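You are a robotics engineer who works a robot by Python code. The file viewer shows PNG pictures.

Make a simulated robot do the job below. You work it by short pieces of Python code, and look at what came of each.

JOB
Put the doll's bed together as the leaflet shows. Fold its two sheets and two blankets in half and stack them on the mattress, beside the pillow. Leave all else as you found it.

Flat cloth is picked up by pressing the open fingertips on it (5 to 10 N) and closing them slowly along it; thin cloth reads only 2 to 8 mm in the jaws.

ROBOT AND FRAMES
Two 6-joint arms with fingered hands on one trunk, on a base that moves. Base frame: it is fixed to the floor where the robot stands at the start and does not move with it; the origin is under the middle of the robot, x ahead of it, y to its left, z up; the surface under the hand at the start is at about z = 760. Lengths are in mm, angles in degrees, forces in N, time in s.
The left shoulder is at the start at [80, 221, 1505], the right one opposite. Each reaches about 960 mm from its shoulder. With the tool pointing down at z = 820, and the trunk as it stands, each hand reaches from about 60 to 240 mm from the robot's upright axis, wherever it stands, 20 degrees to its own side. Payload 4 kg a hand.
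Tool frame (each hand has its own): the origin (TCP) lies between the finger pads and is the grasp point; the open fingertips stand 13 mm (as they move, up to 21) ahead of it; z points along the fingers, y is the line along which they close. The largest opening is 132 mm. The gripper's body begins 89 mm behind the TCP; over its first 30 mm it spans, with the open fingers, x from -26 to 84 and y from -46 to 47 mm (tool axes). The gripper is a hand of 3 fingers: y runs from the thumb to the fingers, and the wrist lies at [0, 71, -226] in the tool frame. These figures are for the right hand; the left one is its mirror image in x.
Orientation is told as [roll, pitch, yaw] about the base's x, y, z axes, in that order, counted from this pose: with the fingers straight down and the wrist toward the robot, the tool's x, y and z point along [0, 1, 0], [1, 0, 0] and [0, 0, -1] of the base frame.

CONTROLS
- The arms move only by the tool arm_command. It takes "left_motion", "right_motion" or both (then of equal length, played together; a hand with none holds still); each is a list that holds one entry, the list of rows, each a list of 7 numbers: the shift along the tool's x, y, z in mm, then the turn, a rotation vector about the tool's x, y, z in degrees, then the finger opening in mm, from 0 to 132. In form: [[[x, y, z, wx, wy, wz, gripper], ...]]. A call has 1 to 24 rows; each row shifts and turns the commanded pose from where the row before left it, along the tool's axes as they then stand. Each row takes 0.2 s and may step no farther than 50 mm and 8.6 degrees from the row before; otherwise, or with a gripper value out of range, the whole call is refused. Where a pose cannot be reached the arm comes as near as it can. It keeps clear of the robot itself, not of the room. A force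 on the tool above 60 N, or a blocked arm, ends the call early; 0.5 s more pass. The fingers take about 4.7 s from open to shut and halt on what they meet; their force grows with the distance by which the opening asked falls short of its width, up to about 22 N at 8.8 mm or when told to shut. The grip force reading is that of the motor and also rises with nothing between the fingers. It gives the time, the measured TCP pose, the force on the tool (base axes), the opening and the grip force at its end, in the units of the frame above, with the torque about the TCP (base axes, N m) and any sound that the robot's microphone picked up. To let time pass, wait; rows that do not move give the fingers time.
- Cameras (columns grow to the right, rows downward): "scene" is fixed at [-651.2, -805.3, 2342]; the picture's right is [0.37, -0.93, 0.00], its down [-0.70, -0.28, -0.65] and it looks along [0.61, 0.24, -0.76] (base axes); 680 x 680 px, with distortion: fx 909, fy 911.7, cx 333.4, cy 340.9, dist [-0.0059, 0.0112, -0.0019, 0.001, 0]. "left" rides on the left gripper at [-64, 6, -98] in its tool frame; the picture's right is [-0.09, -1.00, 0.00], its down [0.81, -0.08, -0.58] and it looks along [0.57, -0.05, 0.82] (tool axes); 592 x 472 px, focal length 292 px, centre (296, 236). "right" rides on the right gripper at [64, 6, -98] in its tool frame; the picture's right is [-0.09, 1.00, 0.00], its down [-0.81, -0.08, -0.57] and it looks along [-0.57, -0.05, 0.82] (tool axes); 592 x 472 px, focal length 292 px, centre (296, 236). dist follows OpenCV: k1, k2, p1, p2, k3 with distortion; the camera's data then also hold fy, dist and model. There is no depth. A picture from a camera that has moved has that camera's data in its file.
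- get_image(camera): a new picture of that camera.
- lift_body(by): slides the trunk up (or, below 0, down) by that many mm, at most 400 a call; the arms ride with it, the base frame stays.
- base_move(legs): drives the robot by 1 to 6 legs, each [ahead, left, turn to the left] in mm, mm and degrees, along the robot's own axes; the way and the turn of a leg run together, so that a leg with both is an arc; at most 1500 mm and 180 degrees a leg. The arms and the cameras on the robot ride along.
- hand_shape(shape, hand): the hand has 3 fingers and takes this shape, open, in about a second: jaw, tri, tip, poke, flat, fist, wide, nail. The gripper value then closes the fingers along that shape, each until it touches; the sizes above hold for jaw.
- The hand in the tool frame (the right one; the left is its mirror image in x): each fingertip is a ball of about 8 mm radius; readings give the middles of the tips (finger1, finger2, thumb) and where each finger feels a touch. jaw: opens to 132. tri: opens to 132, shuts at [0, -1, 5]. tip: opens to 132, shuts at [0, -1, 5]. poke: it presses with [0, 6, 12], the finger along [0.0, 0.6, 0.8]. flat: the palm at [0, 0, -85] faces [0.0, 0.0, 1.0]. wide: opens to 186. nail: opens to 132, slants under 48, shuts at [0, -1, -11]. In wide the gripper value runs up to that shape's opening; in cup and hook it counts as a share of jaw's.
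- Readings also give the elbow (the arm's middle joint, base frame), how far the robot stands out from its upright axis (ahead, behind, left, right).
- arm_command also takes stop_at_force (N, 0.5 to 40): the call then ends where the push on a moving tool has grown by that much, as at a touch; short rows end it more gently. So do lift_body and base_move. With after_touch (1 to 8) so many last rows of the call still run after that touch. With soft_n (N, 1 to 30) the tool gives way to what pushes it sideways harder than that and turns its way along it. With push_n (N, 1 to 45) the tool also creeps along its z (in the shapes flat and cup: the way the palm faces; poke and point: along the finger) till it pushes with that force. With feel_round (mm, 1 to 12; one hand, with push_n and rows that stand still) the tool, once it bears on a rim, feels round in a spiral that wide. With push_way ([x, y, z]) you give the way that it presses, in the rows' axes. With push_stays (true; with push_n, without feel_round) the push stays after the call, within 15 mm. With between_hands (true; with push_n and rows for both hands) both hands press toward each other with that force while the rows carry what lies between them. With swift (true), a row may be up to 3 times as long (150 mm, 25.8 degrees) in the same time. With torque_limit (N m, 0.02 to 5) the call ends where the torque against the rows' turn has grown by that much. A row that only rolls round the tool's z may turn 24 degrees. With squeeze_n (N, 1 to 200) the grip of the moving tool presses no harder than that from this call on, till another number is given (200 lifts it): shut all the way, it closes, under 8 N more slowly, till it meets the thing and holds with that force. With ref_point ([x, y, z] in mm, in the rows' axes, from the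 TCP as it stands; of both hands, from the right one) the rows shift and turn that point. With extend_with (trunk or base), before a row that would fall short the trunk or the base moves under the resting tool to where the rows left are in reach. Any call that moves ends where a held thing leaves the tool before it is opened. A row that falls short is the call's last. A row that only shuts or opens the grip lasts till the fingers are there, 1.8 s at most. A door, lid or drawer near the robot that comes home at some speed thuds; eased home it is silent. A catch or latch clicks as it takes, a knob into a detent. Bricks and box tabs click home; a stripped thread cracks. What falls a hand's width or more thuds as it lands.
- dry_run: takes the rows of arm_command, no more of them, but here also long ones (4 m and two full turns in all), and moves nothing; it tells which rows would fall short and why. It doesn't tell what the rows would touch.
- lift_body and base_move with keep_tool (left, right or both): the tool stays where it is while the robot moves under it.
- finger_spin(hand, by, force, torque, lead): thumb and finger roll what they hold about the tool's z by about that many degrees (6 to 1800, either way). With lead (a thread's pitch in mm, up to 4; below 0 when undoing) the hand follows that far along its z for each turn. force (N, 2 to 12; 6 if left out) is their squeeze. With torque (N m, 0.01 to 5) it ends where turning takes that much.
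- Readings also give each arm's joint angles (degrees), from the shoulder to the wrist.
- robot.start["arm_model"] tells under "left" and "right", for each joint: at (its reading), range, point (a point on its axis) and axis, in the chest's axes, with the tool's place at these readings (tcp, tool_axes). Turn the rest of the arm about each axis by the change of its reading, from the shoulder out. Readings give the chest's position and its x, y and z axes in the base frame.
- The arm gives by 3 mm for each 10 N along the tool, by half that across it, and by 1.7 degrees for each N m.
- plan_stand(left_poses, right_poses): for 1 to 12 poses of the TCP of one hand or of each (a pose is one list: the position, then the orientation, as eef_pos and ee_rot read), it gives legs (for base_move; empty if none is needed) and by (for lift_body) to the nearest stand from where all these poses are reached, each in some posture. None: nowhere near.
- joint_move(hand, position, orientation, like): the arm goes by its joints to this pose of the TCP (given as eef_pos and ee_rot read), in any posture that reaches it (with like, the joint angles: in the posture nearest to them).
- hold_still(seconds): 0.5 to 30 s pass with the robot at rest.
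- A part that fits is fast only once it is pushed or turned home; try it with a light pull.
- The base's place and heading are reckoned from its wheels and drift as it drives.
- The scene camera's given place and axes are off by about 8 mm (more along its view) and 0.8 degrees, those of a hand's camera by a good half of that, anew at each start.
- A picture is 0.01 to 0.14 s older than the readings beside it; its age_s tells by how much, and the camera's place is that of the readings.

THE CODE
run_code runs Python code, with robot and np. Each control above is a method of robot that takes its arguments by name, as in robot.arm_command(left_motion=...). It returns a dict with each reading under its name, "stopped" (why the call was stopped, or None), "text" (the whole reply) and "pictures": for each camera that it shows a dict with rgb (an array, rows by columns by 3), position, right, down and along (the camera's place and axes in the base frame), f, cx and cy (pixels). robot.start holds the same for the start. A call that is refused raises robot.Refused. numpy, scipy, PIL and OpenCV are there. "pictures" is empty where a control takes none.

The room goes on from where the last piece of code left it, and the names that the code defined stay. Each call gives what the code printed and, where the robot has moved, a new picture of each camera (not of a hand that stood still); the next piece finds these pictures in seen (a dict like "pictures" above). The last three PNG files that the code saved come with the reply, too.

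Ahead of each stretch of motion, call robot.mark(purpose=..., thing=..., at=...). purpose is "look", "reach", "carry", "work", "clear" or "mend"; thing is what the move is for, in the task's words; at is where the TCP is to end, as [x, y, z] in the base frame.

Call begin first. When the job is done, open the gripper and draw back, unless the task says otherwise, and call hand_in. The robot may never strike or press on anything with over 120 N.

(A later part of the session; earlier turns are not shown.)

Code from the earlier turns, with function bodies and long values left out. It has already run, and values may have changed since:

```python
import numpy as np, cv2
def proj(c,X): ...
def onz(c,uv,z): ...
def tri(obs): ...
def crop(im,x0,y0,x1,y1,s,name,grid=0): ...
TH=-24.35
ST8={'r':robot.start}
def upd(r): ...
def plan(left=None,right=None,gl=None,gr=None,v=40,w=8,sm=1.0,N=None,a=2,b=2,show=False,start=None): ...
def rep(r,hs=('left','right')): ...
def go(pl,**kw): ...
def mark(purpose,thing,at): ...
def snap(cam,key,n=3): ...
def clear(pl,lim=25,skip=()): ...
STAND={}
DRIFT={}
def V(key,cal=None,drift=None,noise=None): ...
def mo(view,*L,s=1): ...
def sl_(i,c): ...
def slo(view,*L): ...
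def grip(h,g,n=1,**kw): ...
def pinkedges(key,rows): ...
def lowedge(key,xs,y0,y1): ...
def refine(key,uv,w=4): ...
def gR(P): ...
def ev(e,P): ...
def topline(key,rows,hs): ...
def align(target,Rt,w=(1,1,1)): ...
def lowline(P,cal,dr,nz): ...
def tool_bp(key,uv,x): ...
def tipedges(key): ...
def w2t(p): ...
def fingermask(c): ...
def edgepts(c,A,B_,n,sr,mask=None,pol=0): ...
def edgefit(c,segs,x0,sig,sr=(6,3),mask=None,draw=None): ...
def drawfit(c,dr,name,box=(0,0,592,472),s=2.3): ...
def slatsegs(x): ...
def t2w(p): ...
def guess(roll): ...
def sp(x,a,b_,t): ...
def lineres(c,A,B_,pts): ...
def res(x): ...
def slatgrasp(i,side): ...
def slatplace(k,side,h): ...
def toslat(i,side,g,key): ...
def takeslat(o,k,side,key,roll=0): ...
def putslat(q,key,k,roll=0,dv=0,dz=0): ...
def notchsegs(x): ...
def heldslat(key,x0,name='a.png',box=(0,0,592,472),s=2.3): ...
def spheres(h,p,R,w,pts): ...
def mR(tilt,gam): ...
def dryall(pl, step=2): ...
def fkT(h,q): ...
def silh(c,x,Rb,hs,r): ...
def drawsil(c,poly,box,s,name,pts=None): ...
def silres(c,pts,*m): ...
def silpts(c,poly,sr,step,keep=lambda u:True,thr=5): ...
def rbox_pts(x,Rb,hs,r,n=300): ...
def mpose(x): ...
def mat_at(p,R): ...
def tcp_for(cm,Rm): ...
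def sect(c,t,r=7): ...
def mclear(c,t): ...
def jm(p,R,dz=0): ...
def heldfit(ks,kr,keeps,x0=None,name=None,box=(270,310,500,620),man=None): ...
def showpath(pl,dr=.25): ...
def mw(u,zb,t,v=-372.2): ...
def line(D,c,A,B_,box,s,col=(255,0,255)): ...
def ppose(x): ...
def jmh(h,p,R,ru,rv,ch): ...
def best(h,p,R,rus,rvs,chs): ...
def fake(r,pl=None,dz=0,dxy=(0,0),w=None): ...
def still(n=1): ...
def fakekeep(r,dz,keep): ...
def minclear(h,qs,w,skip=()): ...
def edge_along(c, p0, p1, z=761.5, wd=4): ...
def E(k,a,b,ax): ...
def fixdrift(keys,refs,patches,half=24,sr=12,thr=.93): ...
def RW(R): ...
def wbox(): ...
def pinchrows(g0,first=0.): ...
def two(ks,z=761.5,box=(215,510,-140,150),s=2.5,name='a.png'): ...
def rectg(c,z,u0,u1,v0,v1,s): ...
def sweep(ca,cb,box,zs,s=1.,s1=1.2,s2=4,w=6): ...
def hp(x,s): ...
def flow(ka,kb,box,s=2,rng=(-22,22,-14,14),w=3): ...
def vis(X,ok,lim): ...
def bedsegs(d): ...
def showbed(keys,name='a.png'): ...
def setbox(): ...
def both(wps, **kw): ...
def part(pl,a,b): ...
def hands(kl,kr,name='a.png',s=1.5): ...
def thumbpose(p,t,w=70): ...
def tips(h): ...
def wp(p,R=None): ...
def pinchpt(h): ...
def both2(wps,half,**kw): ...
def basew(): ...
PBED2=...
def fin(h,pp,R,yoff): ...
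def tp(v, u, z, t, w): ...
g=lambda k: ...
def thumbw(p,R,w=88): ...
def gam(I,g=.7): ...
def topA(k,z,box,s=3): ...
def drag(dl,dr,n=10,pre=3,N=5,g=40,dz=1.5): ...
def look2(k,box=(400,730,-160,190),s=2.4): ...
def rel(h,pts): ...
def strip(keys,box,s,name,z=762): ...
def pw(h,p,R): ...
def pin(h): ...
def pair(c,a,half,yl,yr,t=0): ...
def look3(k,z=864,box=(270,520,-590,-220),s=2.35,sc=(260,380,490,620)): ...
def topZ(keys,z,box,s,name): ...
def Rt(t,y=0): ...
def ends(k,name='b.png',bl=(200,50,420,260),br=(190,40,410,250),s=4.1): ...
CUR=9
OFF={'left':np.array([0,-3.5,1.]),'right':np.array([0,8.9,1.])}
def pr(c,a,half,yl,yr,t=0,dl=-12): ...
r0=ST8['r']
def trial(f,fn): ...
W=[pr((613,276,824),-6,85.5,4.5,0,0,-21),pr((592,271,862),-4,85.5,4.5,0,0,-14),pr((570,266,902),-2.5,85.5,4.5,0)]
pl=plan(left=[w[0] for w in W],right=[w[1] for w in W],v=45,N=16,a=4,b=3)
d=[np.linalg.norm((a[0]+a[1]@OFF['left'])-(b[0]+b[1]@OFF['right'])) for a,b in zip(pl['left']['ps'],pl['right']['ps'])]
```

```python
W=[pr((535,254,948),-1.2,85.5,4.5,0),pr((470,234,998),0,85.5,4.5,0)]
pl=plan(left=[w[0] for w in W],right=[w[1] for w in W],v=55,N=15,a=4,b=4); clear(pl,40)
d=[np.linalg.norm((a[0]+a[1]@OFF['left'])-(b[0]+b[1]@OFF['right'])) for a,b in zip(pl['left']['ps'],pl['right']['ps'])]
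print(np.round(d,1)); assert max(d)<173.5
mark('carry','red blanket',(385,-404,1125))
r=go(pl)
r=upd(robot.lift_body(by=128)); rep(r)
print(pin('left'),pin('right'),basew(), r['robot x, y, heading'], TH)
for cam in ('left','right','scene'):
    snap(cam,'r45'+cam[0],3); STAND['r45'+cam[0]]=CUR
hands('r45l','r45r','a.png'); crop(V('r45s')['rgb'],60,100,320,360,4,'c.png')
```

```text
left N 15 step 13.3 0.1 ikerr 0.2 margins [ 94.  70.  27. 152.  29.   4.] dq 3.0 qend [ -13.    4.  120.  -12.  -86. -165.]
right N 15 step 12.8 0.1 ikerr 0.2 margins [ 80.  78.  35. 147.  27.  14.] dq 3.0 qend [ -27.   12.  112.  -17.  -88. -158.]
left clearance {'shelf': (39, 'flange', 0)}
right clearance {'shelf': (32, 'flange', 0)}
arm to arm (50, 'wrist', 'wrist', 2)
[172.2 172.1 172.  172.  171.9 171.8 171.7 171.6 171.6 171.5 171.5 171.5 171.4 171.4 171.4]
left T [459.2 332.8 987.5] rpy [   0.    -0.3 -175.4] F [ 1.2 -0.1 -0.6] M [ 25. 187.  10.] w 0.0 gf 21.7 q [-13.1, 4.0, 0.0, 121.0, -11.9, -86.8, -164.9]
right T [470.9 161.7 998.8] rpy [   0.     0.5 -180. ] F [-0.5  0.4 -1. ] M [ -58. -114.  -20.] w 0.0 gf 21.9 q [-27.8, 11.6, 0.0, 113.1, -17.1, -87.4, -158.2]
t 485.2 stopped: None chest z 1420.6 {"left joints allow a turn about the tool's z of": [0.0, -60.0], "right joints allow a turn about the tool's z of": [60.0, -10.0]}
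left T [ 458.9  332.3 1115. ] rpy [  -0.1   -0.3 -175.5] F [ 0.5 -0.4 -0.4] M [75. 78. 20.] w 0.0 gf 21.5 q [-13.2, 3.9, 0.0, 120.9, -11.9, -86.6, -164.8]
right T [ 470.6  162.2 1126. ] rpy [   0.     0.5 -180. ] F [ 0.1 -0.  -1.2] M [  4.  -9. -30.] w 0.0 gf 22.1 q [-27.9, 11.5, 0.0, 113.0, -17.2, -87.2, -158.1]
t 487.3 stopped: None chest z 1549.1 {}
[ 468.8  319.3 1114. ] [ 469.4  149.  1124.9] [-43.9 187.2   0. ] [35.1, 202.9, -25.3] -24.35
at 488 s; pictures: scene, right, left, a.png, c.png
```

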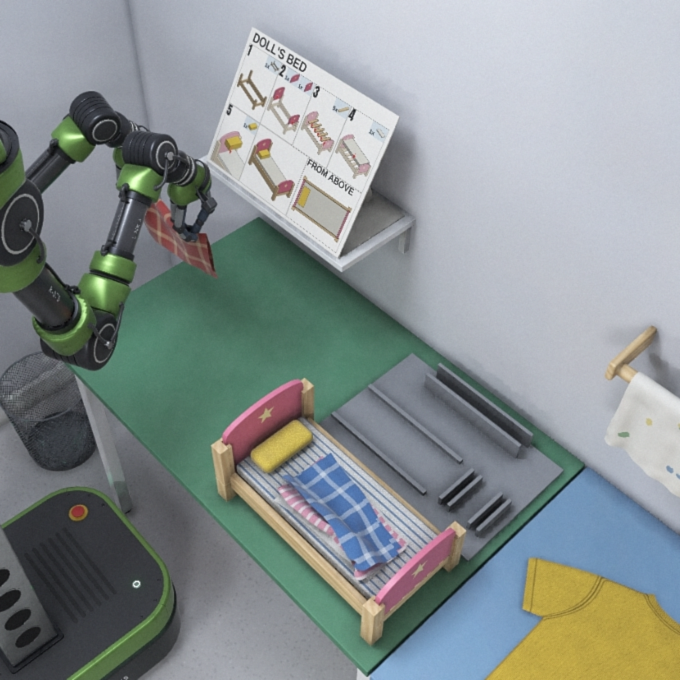

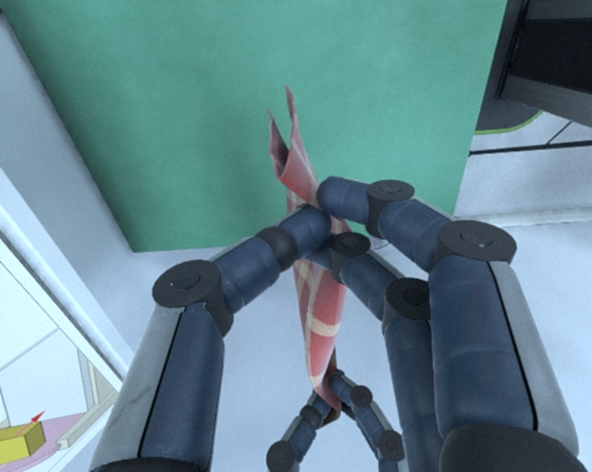

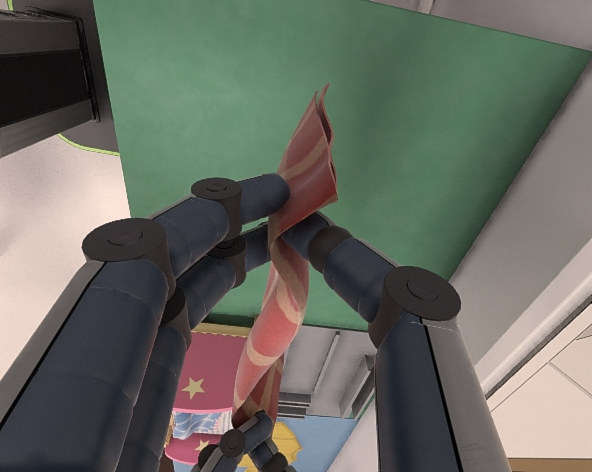

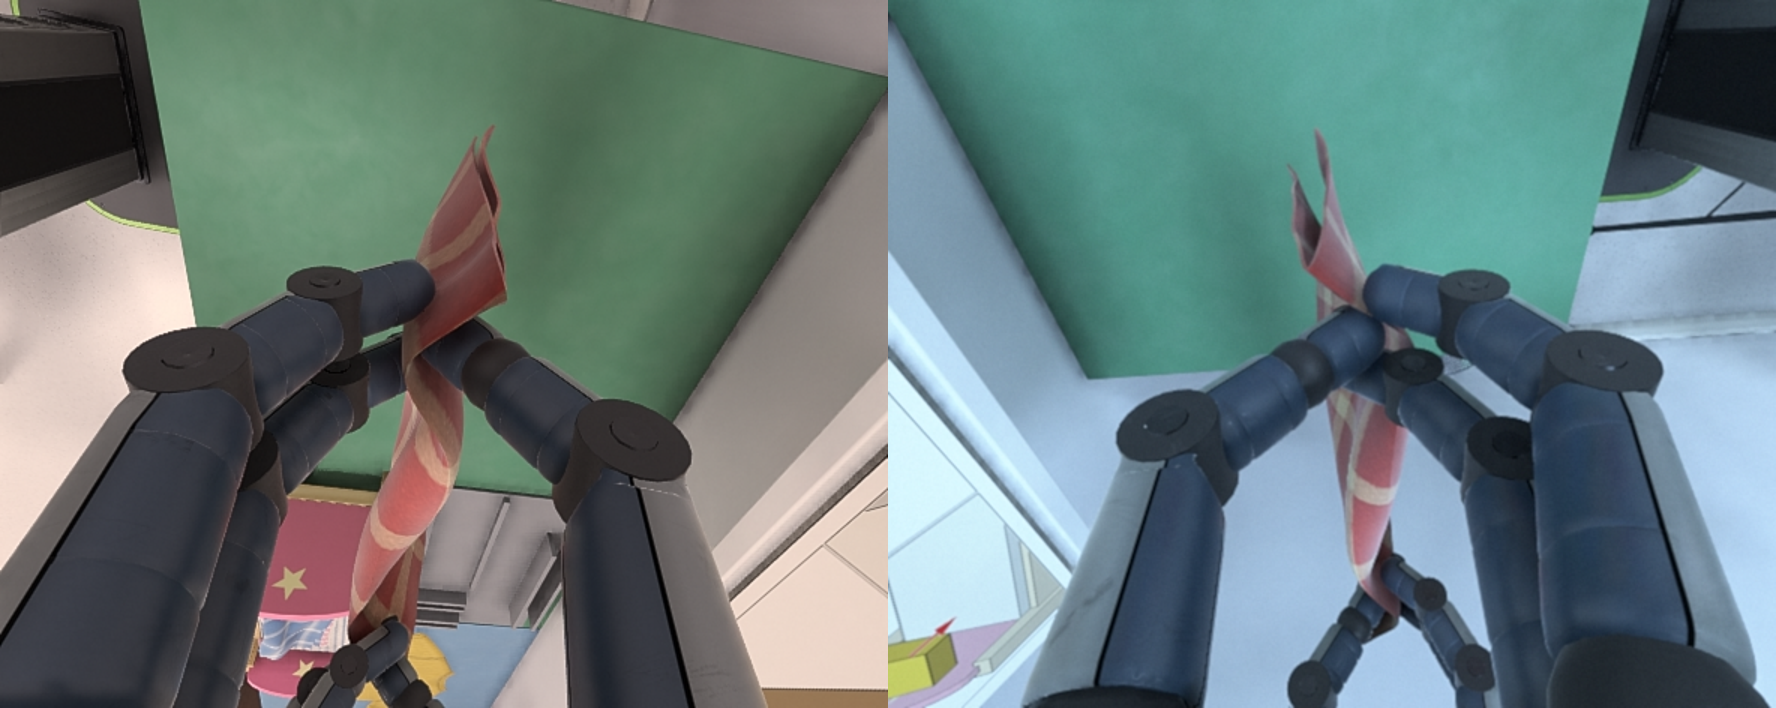

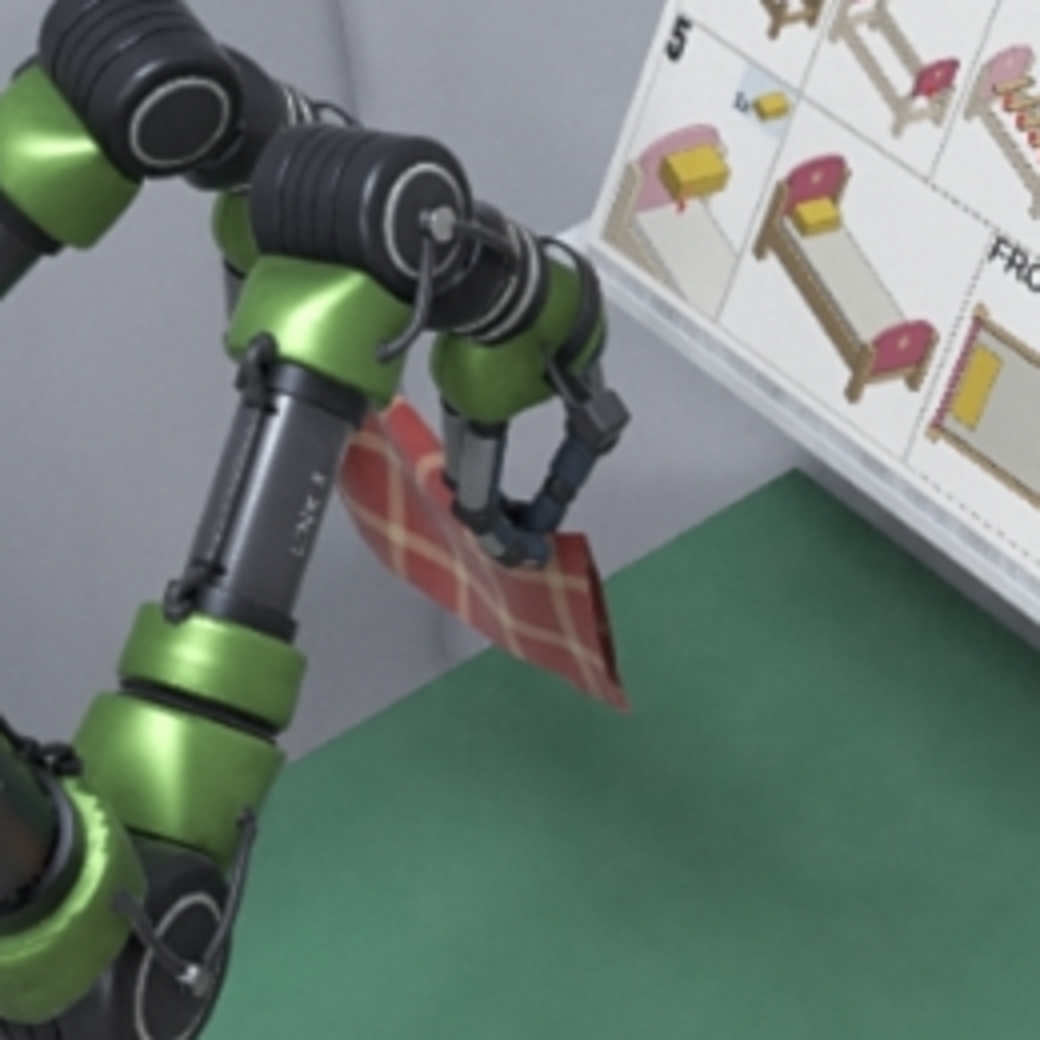

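```python
print(r['left_elbow'] if 'left_elbow' in r else [k for k in r if 'elbow' in k])
r=upd(robot.base_move(legs=[[-75,-638,0]])); rep(r)
CUR=10; DRIFT[10]=np.array([6.2,-10.,0.])
print(pin('left'),pin('right'),basew())
for cam in ('left','right','scene'):
    snap(cam,'r46'+cam[0],3); STAND['r46'+cam[0]]=CUR
hands('r46l','r46r','a.png'); crop(V('r46s')['rgb'],180,280,500,620,3.2,'c.png')
showbed(['r46l','r46r'],'b.png')
```

```text
[250.0, 326.0, 1178.0]
left T [ 377.3 -309.5 1115.3] rpy [   0.3    0.  -174.6] F [ 1.2 -0.7  0.4] M [ 97. 198.  20.] w 0.0 gf 22.0 q [-13.0, 3.7, 0.0, 121.3, -11.7, -86.4, -164.7]
right T [ 391.3 -479.5 1126.3] rpy [   0.1    0.5 -179.2] F [-0.  -0.1 -1.1] M [ 29. -64.   0.] w 0.0 gf 22.0 q [-27.9, 11.6, 0.0, 113.0, -17.2, -87.3, -158.1]
t 492.1 stopped: None chest z 1548.9 {}
[ 385.3 -319.3 1114.3] [ 388.6 -489.6 1125.2] [-124.8 -464.4    0. ]
at 492 s; pictures: scene, right, left, a.png, c.png, b.png
```

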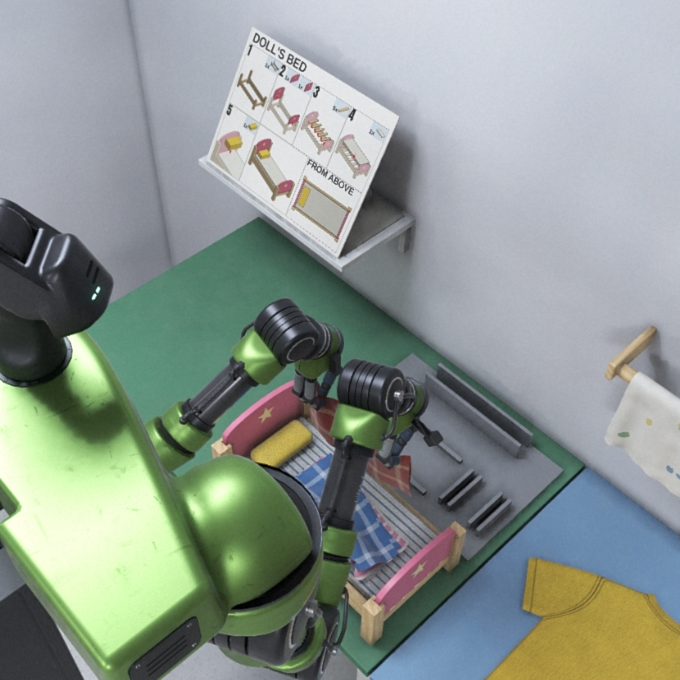

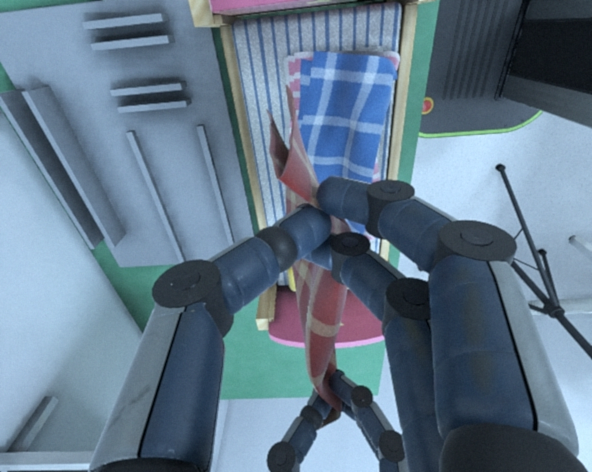

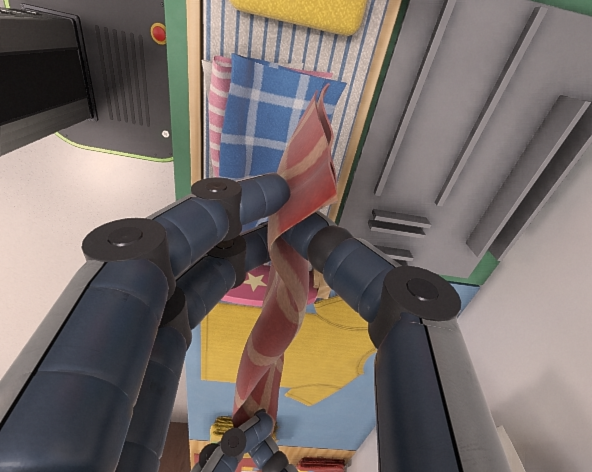

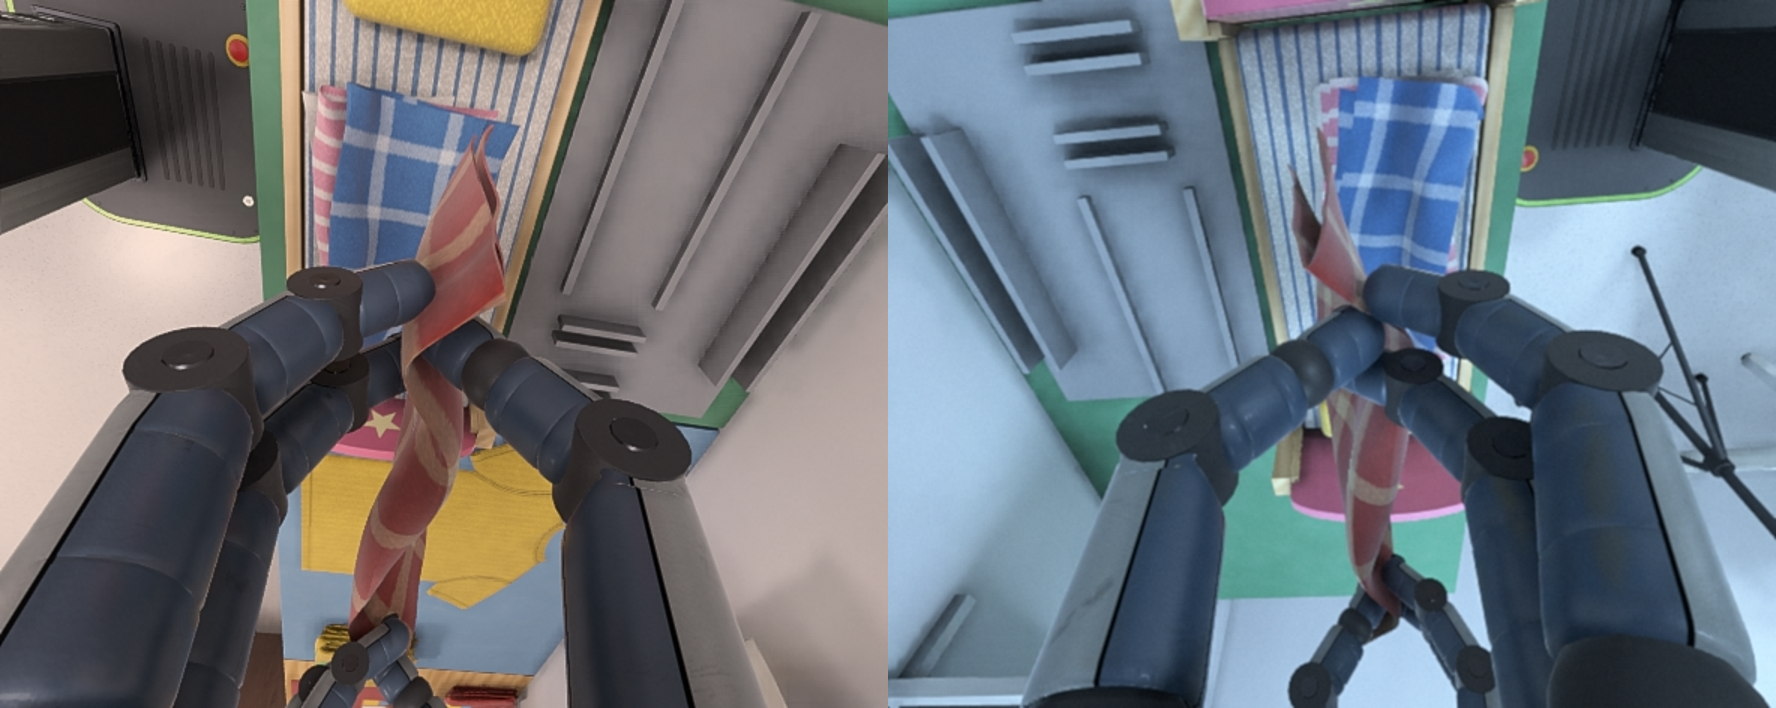

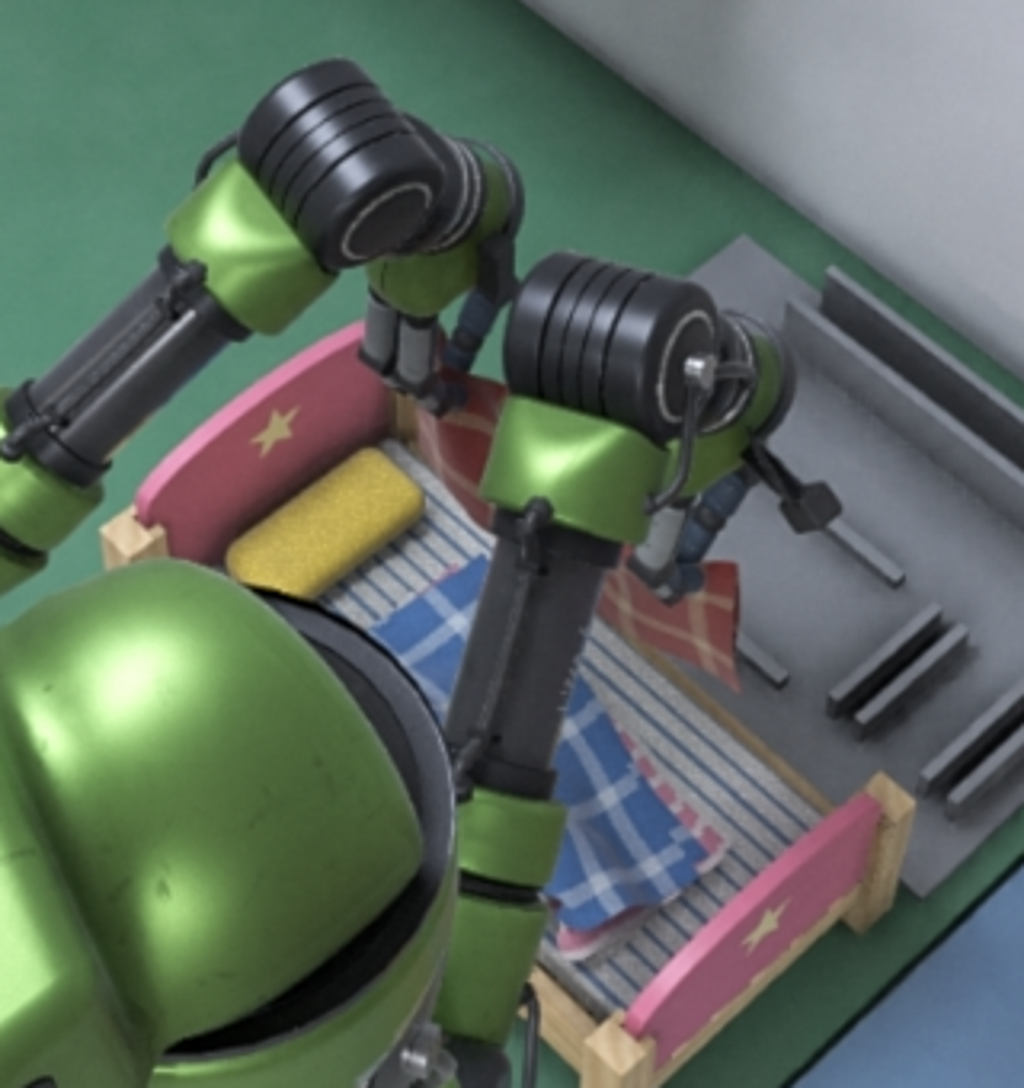

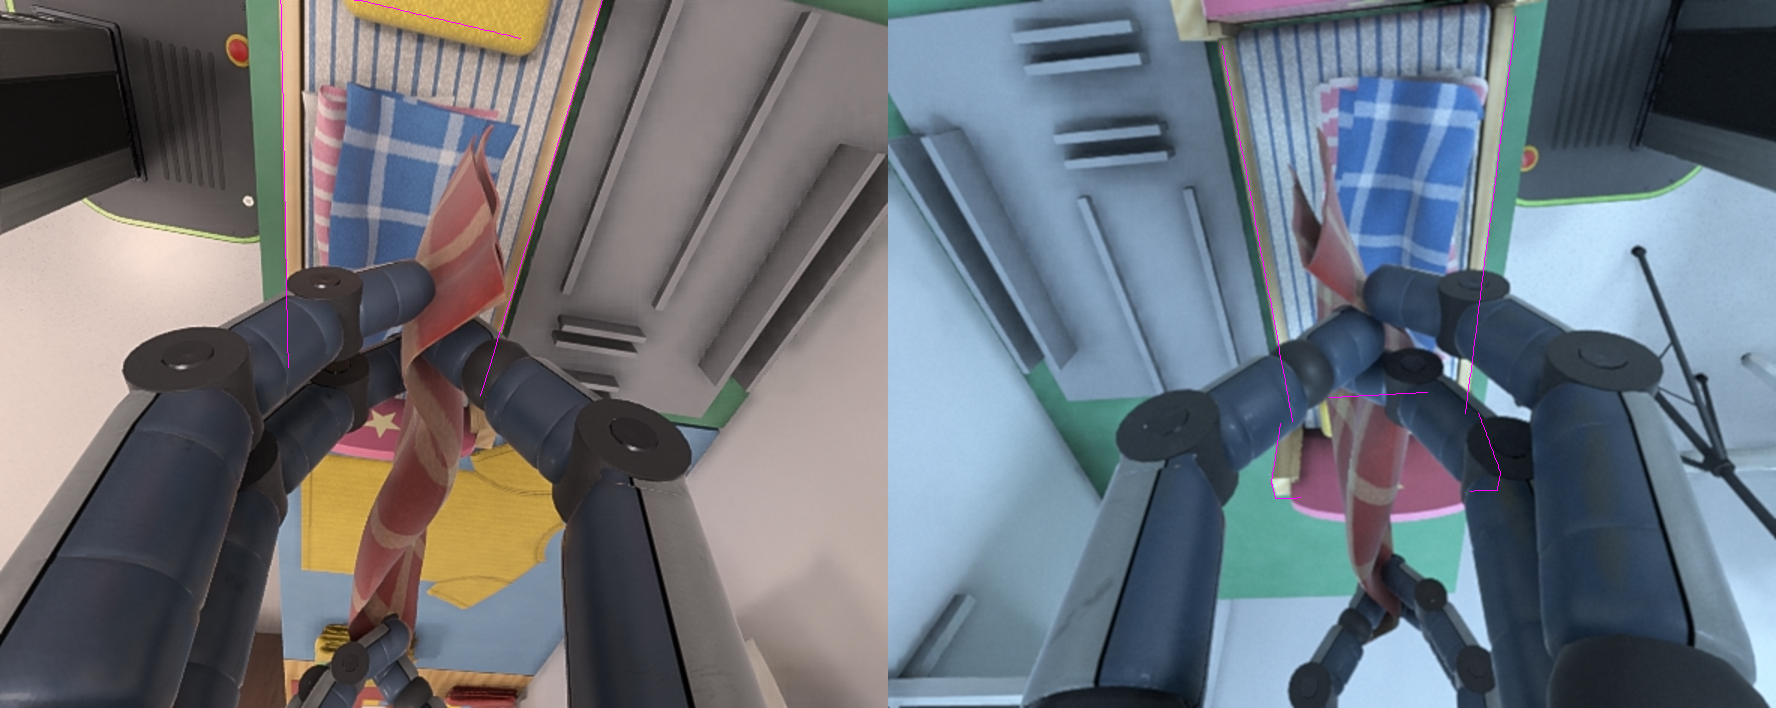

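```python
print(PBED2)
fixdrift(['r46l','r46r'],['q19l','q19r','q0l','q0r','z10l','z10r'],PBED2,sr=14); setbox()
print(pin('left'),pin('right'),basew())
two(['r46l','r46r'],z=870,box=(250,520,-590,-220),s=2.35,name='b.png')
crop(V('r46s')['rgb'],290,380,430,510,7.5,'c.png',grid=10)
ends('r46','a.png',bl=(190,40,390,240),br=(230,30,430,230),s=4.4)
```

```text
[(477, -169, 929), (425, -238, 880), (320, -238, 880), (478, -575, 884), (470, -200, 839), (552, -215, 772), (660, -215, 772), (660, -430, 772), (545, -55, 761.5), (595, -55, 761.5), (645, -55, 761.5)]
n 5 drift [6.22, -1.57, -0.04] resid [0.8, 3.2, 0.7, 2.3, 0.6]
[ 385.3 -310.9 1114.3] [ 388.5 -481.2 1125.2] [-124.9 -455.6    0. ]
at 492 s; pictures: b.png, c.png, a.png
```

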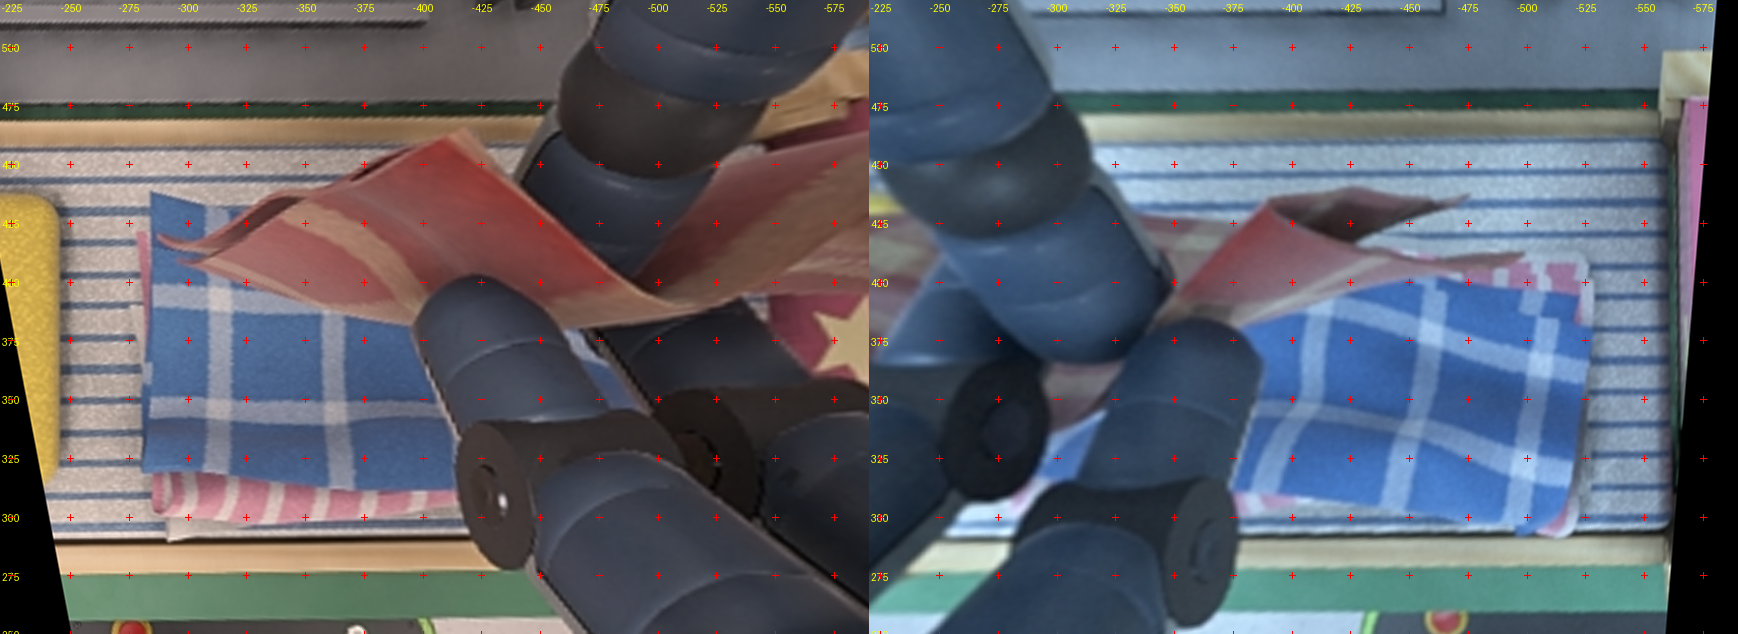

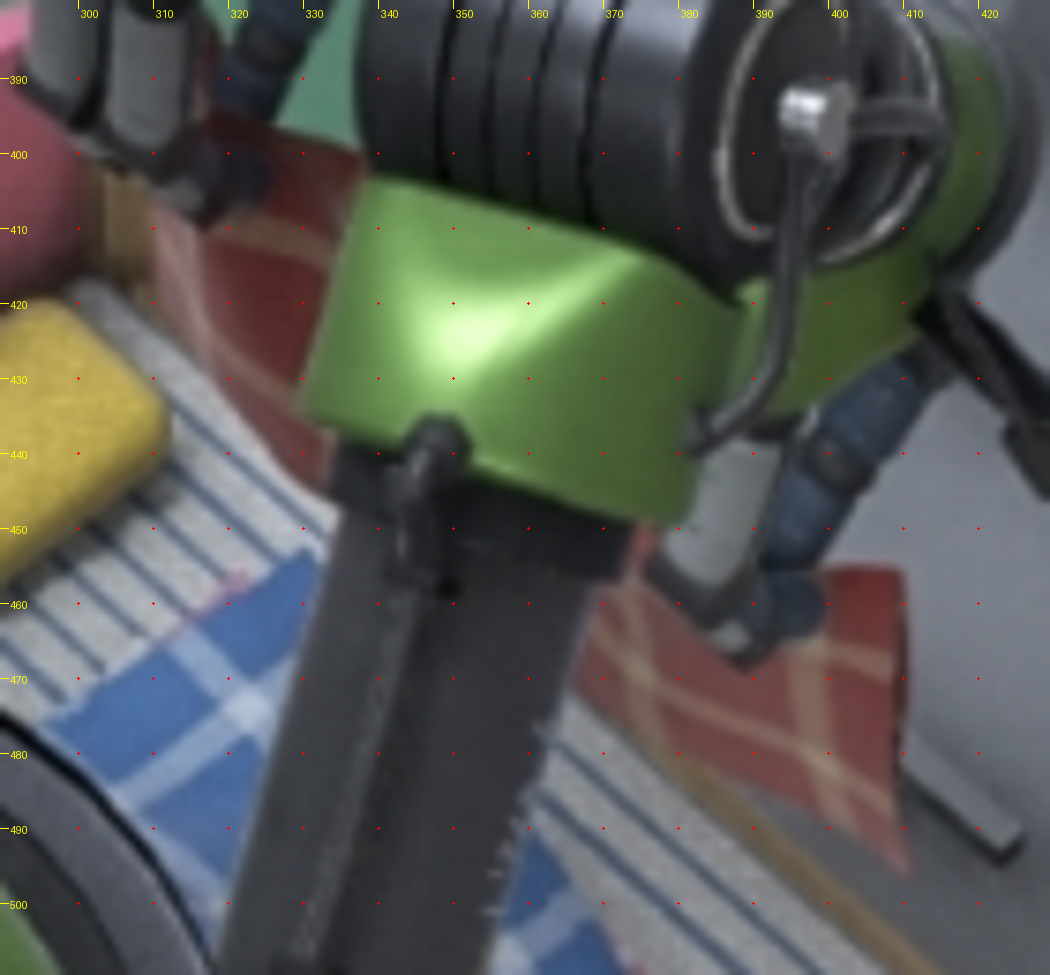

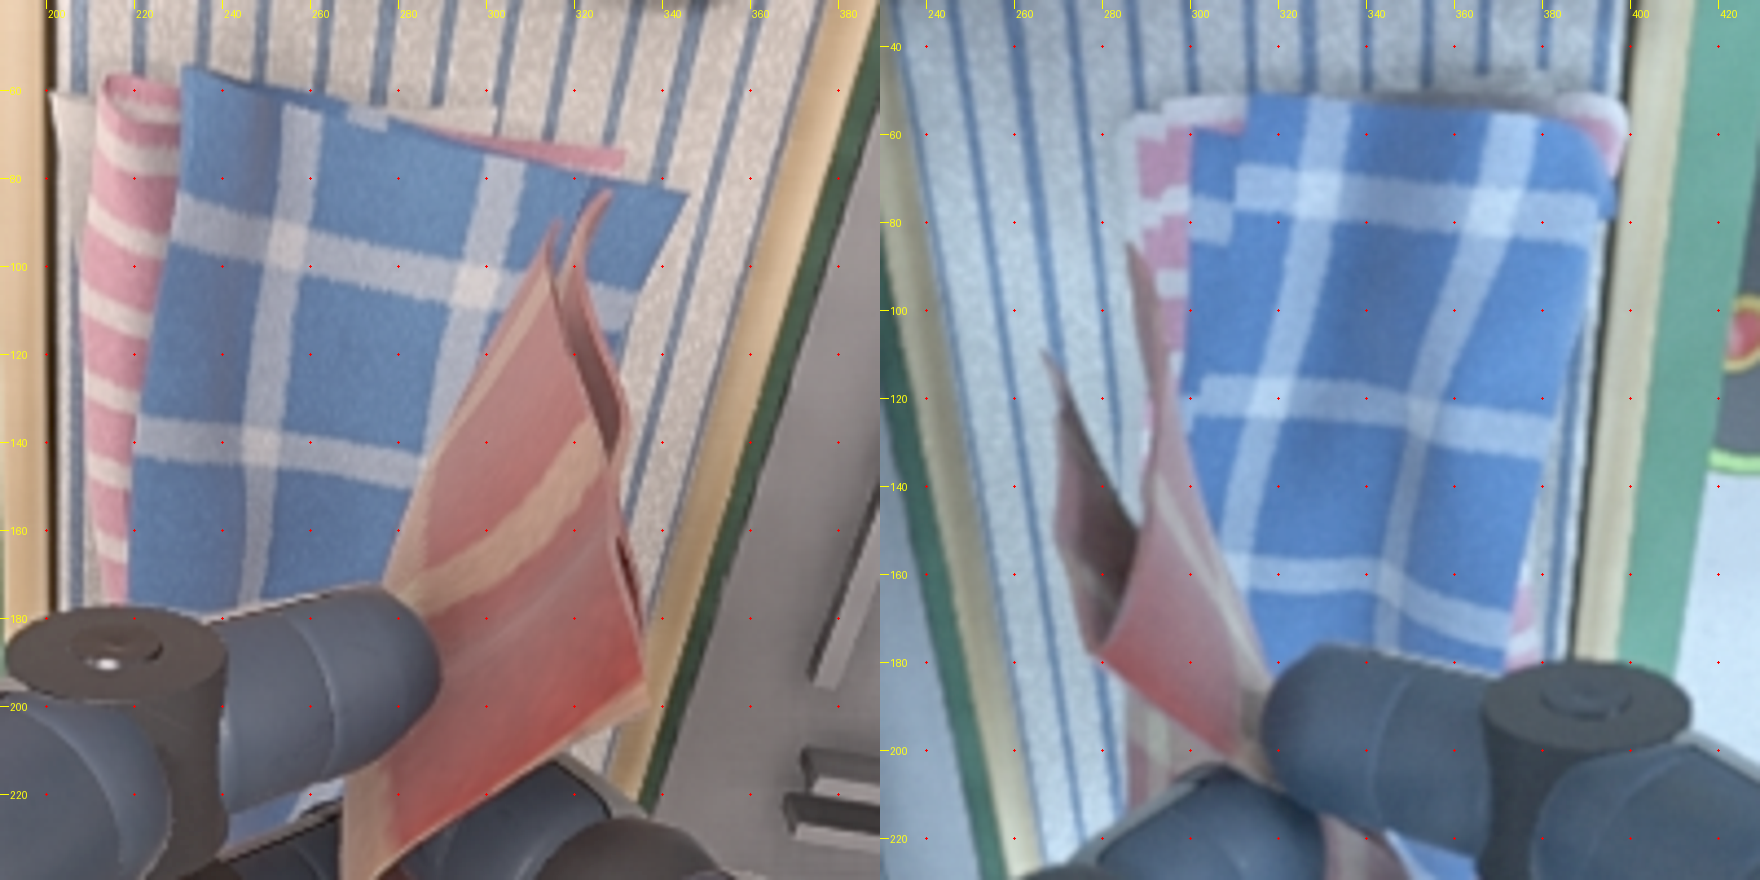

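```python
S=V('r46s'); L=V('r46l'); Rr=V('r46r')
print('R near corner',tri([(S,(411,496.5)),(Rr,(286,85))]))
print('R crest end',tri([(S,(409.5,455)),(Rr,(278,178))]))
print('R far corner',tri([(S,(410,482)),(Rr,(266.5,108))]))
for z in (1000,1010,1020,1030): print(z,'L corners',onz(L,(327,83),z).round(0),onz(L,(317,89),z).round(0),'R',onz(Rr,(286,85),z).round(0),onz(Rr,(266.5,108),z).round(0))
for z in (1115,1125,1135): print(z,'L crest end',onz(L,(337,197),z).round(0),'R',onz(Rr,(278,178),z).round(0))
print('scene check: pinch',proj(S,pin('right')),proj(S,pin('left')), 'tips',[proj(S,t).round(1) for t in tips('right')])
# bottom edge in the scene picture
for px in ((366,470),(380,481),(395,487),(405,492),(331,446),(320,432),(311,416)):
    print(px,[onz(S,px,z).round(0).tolist() for z in (1010,1025,1040)])
```

```text
R near corner (array([ 403.7, -520.1, 1019.2]), [[-0.1, -0.0], [-0.2, -0.3]])
R crest end (array([ 403.4, -505.3, 1127.9]), [[-0.1, -0.1], [-0.0, -0.5]])
R far corner (array([ 414.7, -508.7, 1037.3]), [[1.3, 0.6], [2.1, 3.8]])
1000 L corners [[ 402. -273. 1000.]] [[ 397. -278. 1000.]] R [[ 405. -517. 1000.]] [[ 420. -503. 1000.]]
1010 L corners [[ 401. -272. 1010.]] [[ 396. -277. 1010.]] R [[ 404. -519. 1010.]] [[ 419. -505. 1010.]]
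1020 L corners [[ 400. -271. 1020.]] [[ 395. -275. 1020.]] R [[ 404. -520. 1020.]] [[ 418. -507. 1020.]]
1030 L corners [[ 399. -270. 1030.]] [[ 394. -274. 1030.]] R [[ 403. -522. 1030.]] [[ 417. -509. 1030.]]
1115 L crest end [[ 401. -297. 1115.]] R [[ 405. -499. 1115.]]
1125 L crest end [[ 398. -292. 1125.]] R [[ 404. -504. 1125.]]
1135 L crest end [[ 396. -287. 1135.]] R [[ 403. -508. 1135.]]
scene check: pinch [[392.1 451.9]] [[319.  395.2]] tips [array([[395.3, 458.8]]), array([[390. , 445.9]]), array([[394.7, 449.6]])]
(366, 470) [[[389.0, -427.0, 1010.0]], [[382.0, -434.0, 1025.0]], [[375.0, -440.0, 1040.0]]]
(380, 481) [[[391.0, -460.0, 1010.0]], [[384.0, -466.0, 1025.0]], [[377.0, -472.0, 1040.0]]]
(395, 487) [[[402.0, -485.0, 1010.0]], [[394.0, -491.0, 1025.0]], [[387.0, -497.0, 1040.0]]]
(405, 492) [[[407.0, -504.0, 1010.0]], [[400.0, -510.0, 1025.0]], [[392.0, -515.0, 1040.0]]]
(331, 446) [[[379.0, -350.0, 1010.0]], [[372.0, -357.0, 1025.0]], [[365.0, -364.0, 1040.0]]]
(320, 432) [[[385.0, -314.0, 1010.0]], [[378.0, -322.0, 1025.0]], [[370.0, -330.0, 1040.0]]]
(311, 416) [[[397.0, -277.0, 1010.0]], [[390.0, -285.0, 1025.0]], [[382.0, -293.0, 1040.0]]]
at 492 s; pictures: none, as the robot has not moved
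```

```python
for cam in ('left','right','scene'):
    snap(cam,'r47'+cam[0],6); STAND['r47'+cam[0]]=CUR
S=V('r47s'); L=V('r47l'); Rr=V('r47r')
for z in (990,1000,1010,1020,1030): 
    X=onz(Rr,(266.5,108),z); print(z,X.round(0),proj(S,X).round(1))
ends('r47','a.png',bl=(255,70,365,250),br=(245,70,355,250),s=6.5)
gam(crop(S['rgb'],360,440,425,505,15,None,grid=5),.7).save('c.png')
gam(crop(V('r44s')['rgb'],180,240,260,330,11,None,grid=5),.7).save('b.png')
```

```text
990 [[ 422. -501.  990.]] [[408.8 492.3]]
1000 [[ 420. -503. 1000.]] [[409.6 490.4]]
1010 [[ 419. -505. 1010.]] [[410.4 488.5]]
1020 [[ 418. -507. 1020.]] [[411.2 486.5]]
1030 [[ 417. -509. 1030.]] [[412.1 484.5]]
at 492 s; pictures: a.png, c.png, b.png
```

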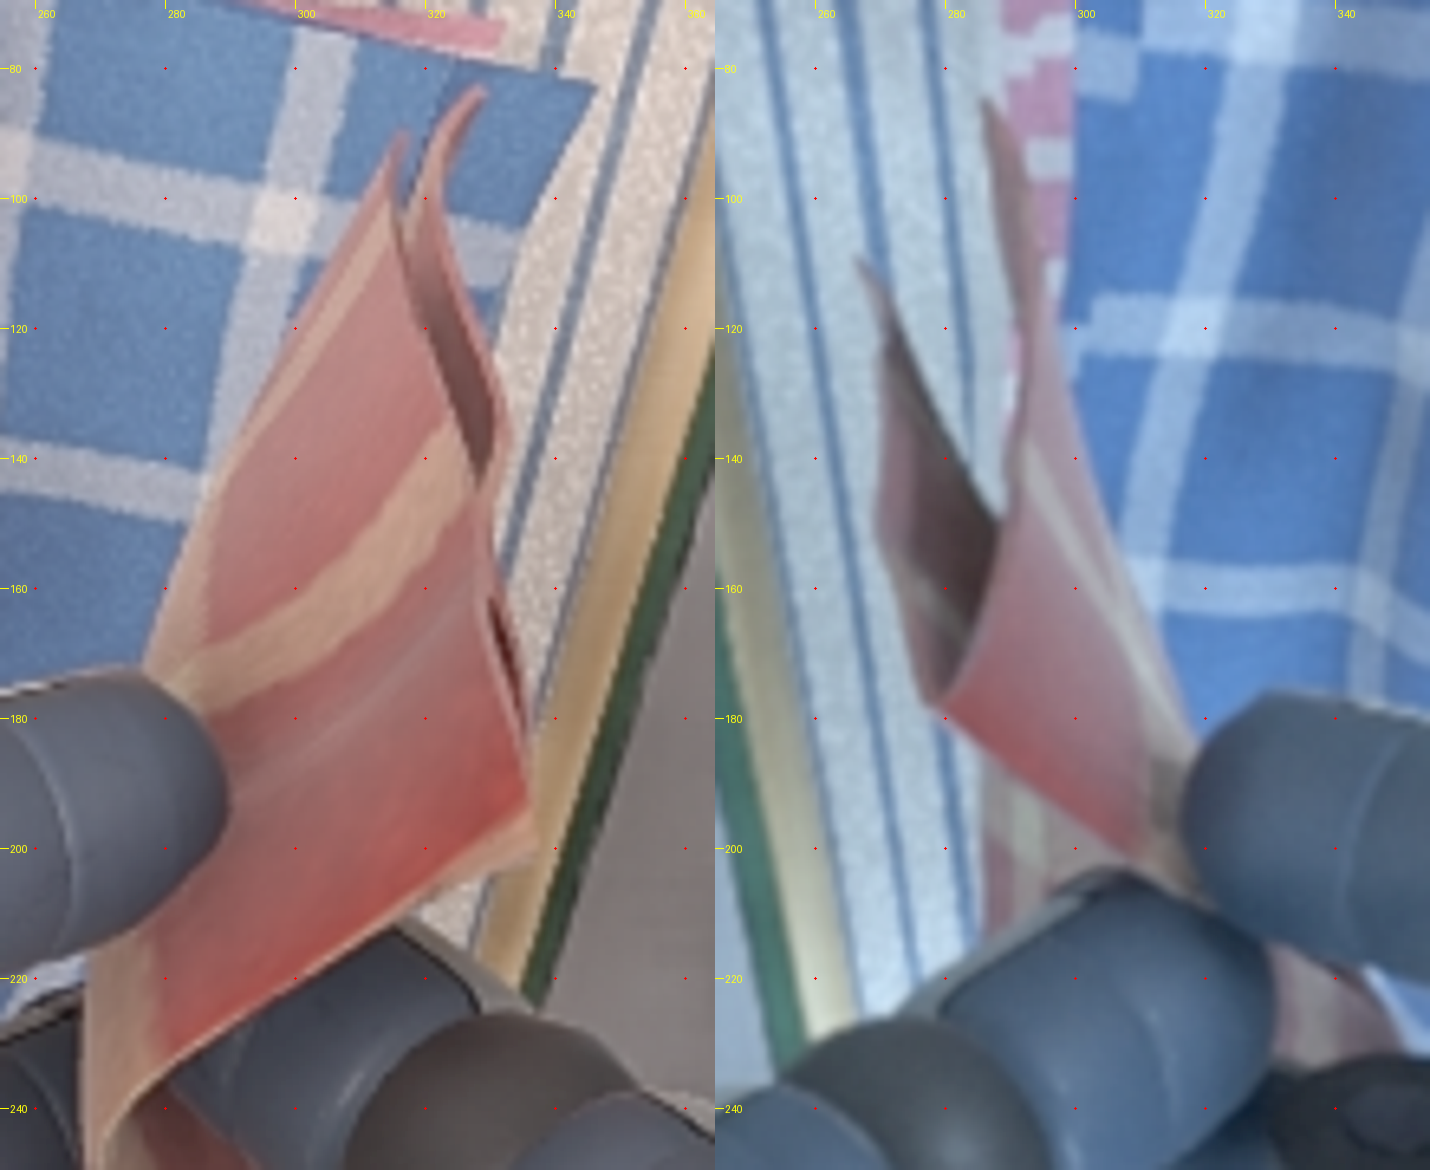

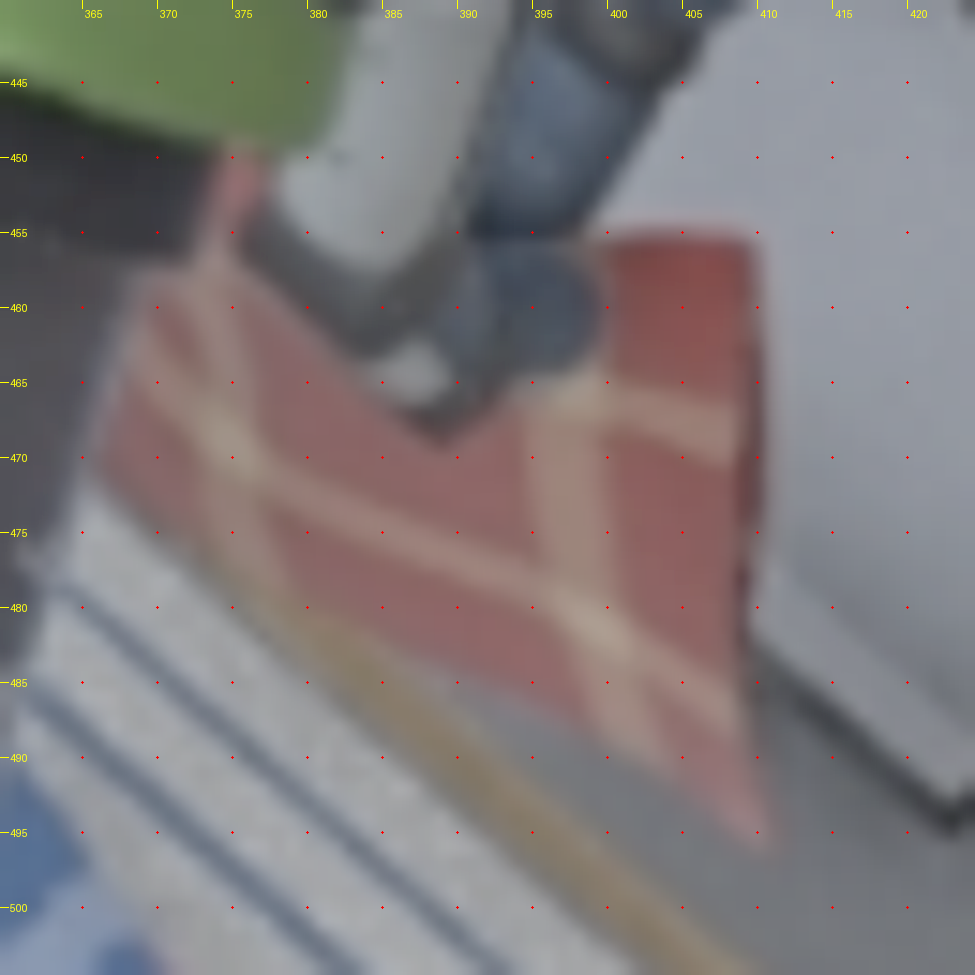

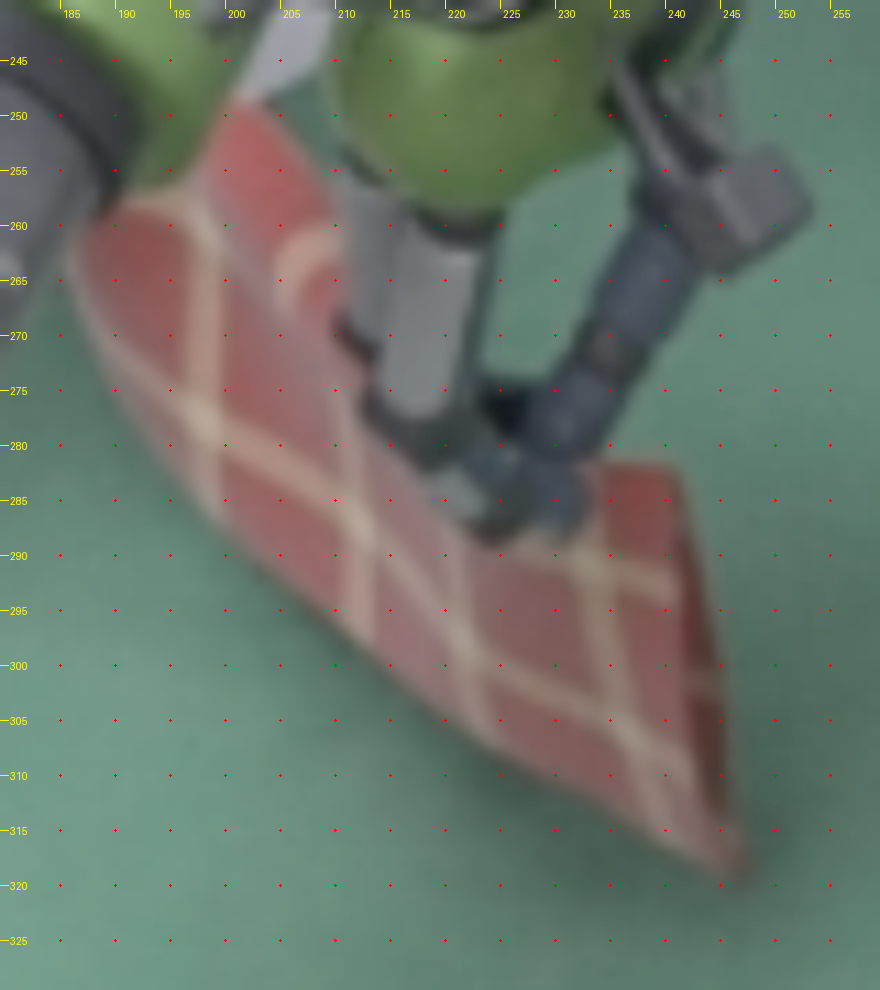

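```python
VL,VR=-318.5,-489.5
def lr(l,r_,t,yl=4.5,yr=0): return pw('left',(l[0],VL,l[1]),Rt(t,yl)),pw('right',(r_[0],VR,r_[1]),Rt(t,yr))
def mk(W,**kw):
    pl=plan(left=[w[0] for w in W],right=[w[1] for w in W],**kw); clear(pl,40)
    d=[np.linalg.norm((a[0]+a[1]@OFF['left'])-(b[0]+b[1]@OFF['right'])) for a,b in zip(pl['left']['ps'],pl['right']['ps'])]
    print('spacing',np.round([min(d),max(d)],1)); return pl
W1=[lr((335,1080),(330,1091),0),lr((296,1050),(285,1061),0),lr((287,1029),(274,1040),0)]
p1=mk(W1,v=50,N=17,a=4,b=5)
W2=[lr((305,1001),(296,1012),-3),lr((340,976),(335,985),-12),lr((380,938),(380,945),-24),lr((402,908),(403,912),-32),lr((411,890),(413,890),-36)]
trial(fake(ST8['r'],p1),lambda: mk(W2,v=45,N=24))
dryall(p1)
```

```text
left N 17 step 10.7 0.1 ikerr 0.2 margins [ 88.  51.  22. 148.  29.   7.] dq 2.0 qend [ -19.  -15.  125.  -16.  -73. -157.]
right N 17 step 11.7 0.1 ikerr 0.2 margins [ 71.  58.  27. 142.  28.  14.] dq 2.0 qend [ -36.   -8.  120.  -22.  -79. -147.]
left clearance {}
right clearance {}
arm to arm (50, 'wrist', 'wrist', 16)
spacing [170.7 171.8]
left N 24 step 9.1 1.8 ikerr 0.3 margins [ 88.  51.  23. 148.  37.   5.] dq 6.0 qend [  -8.   29.   46.   -1.  -72. -167.]
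right N 24 step 9.8 1.8 ikerr 1.6 margins [ 72.  59.   7. 142.  36.  12.] dq 14.0 qend [ -19.   48.    9.   -2.  -53. -160.]
left clearance {'mattress': (20, 'finger', 23)}
right clearance {'railF': (38, 'finger', 23), 'mattress': (13, 'finger', 23), 'fboard': (33, 'cam', 23)}
arm to arm (50, 'wrist', 'wrist', 0)
spacing [171.  171.8]
['every row is in reach']
at 492 s; pictures: scene
```

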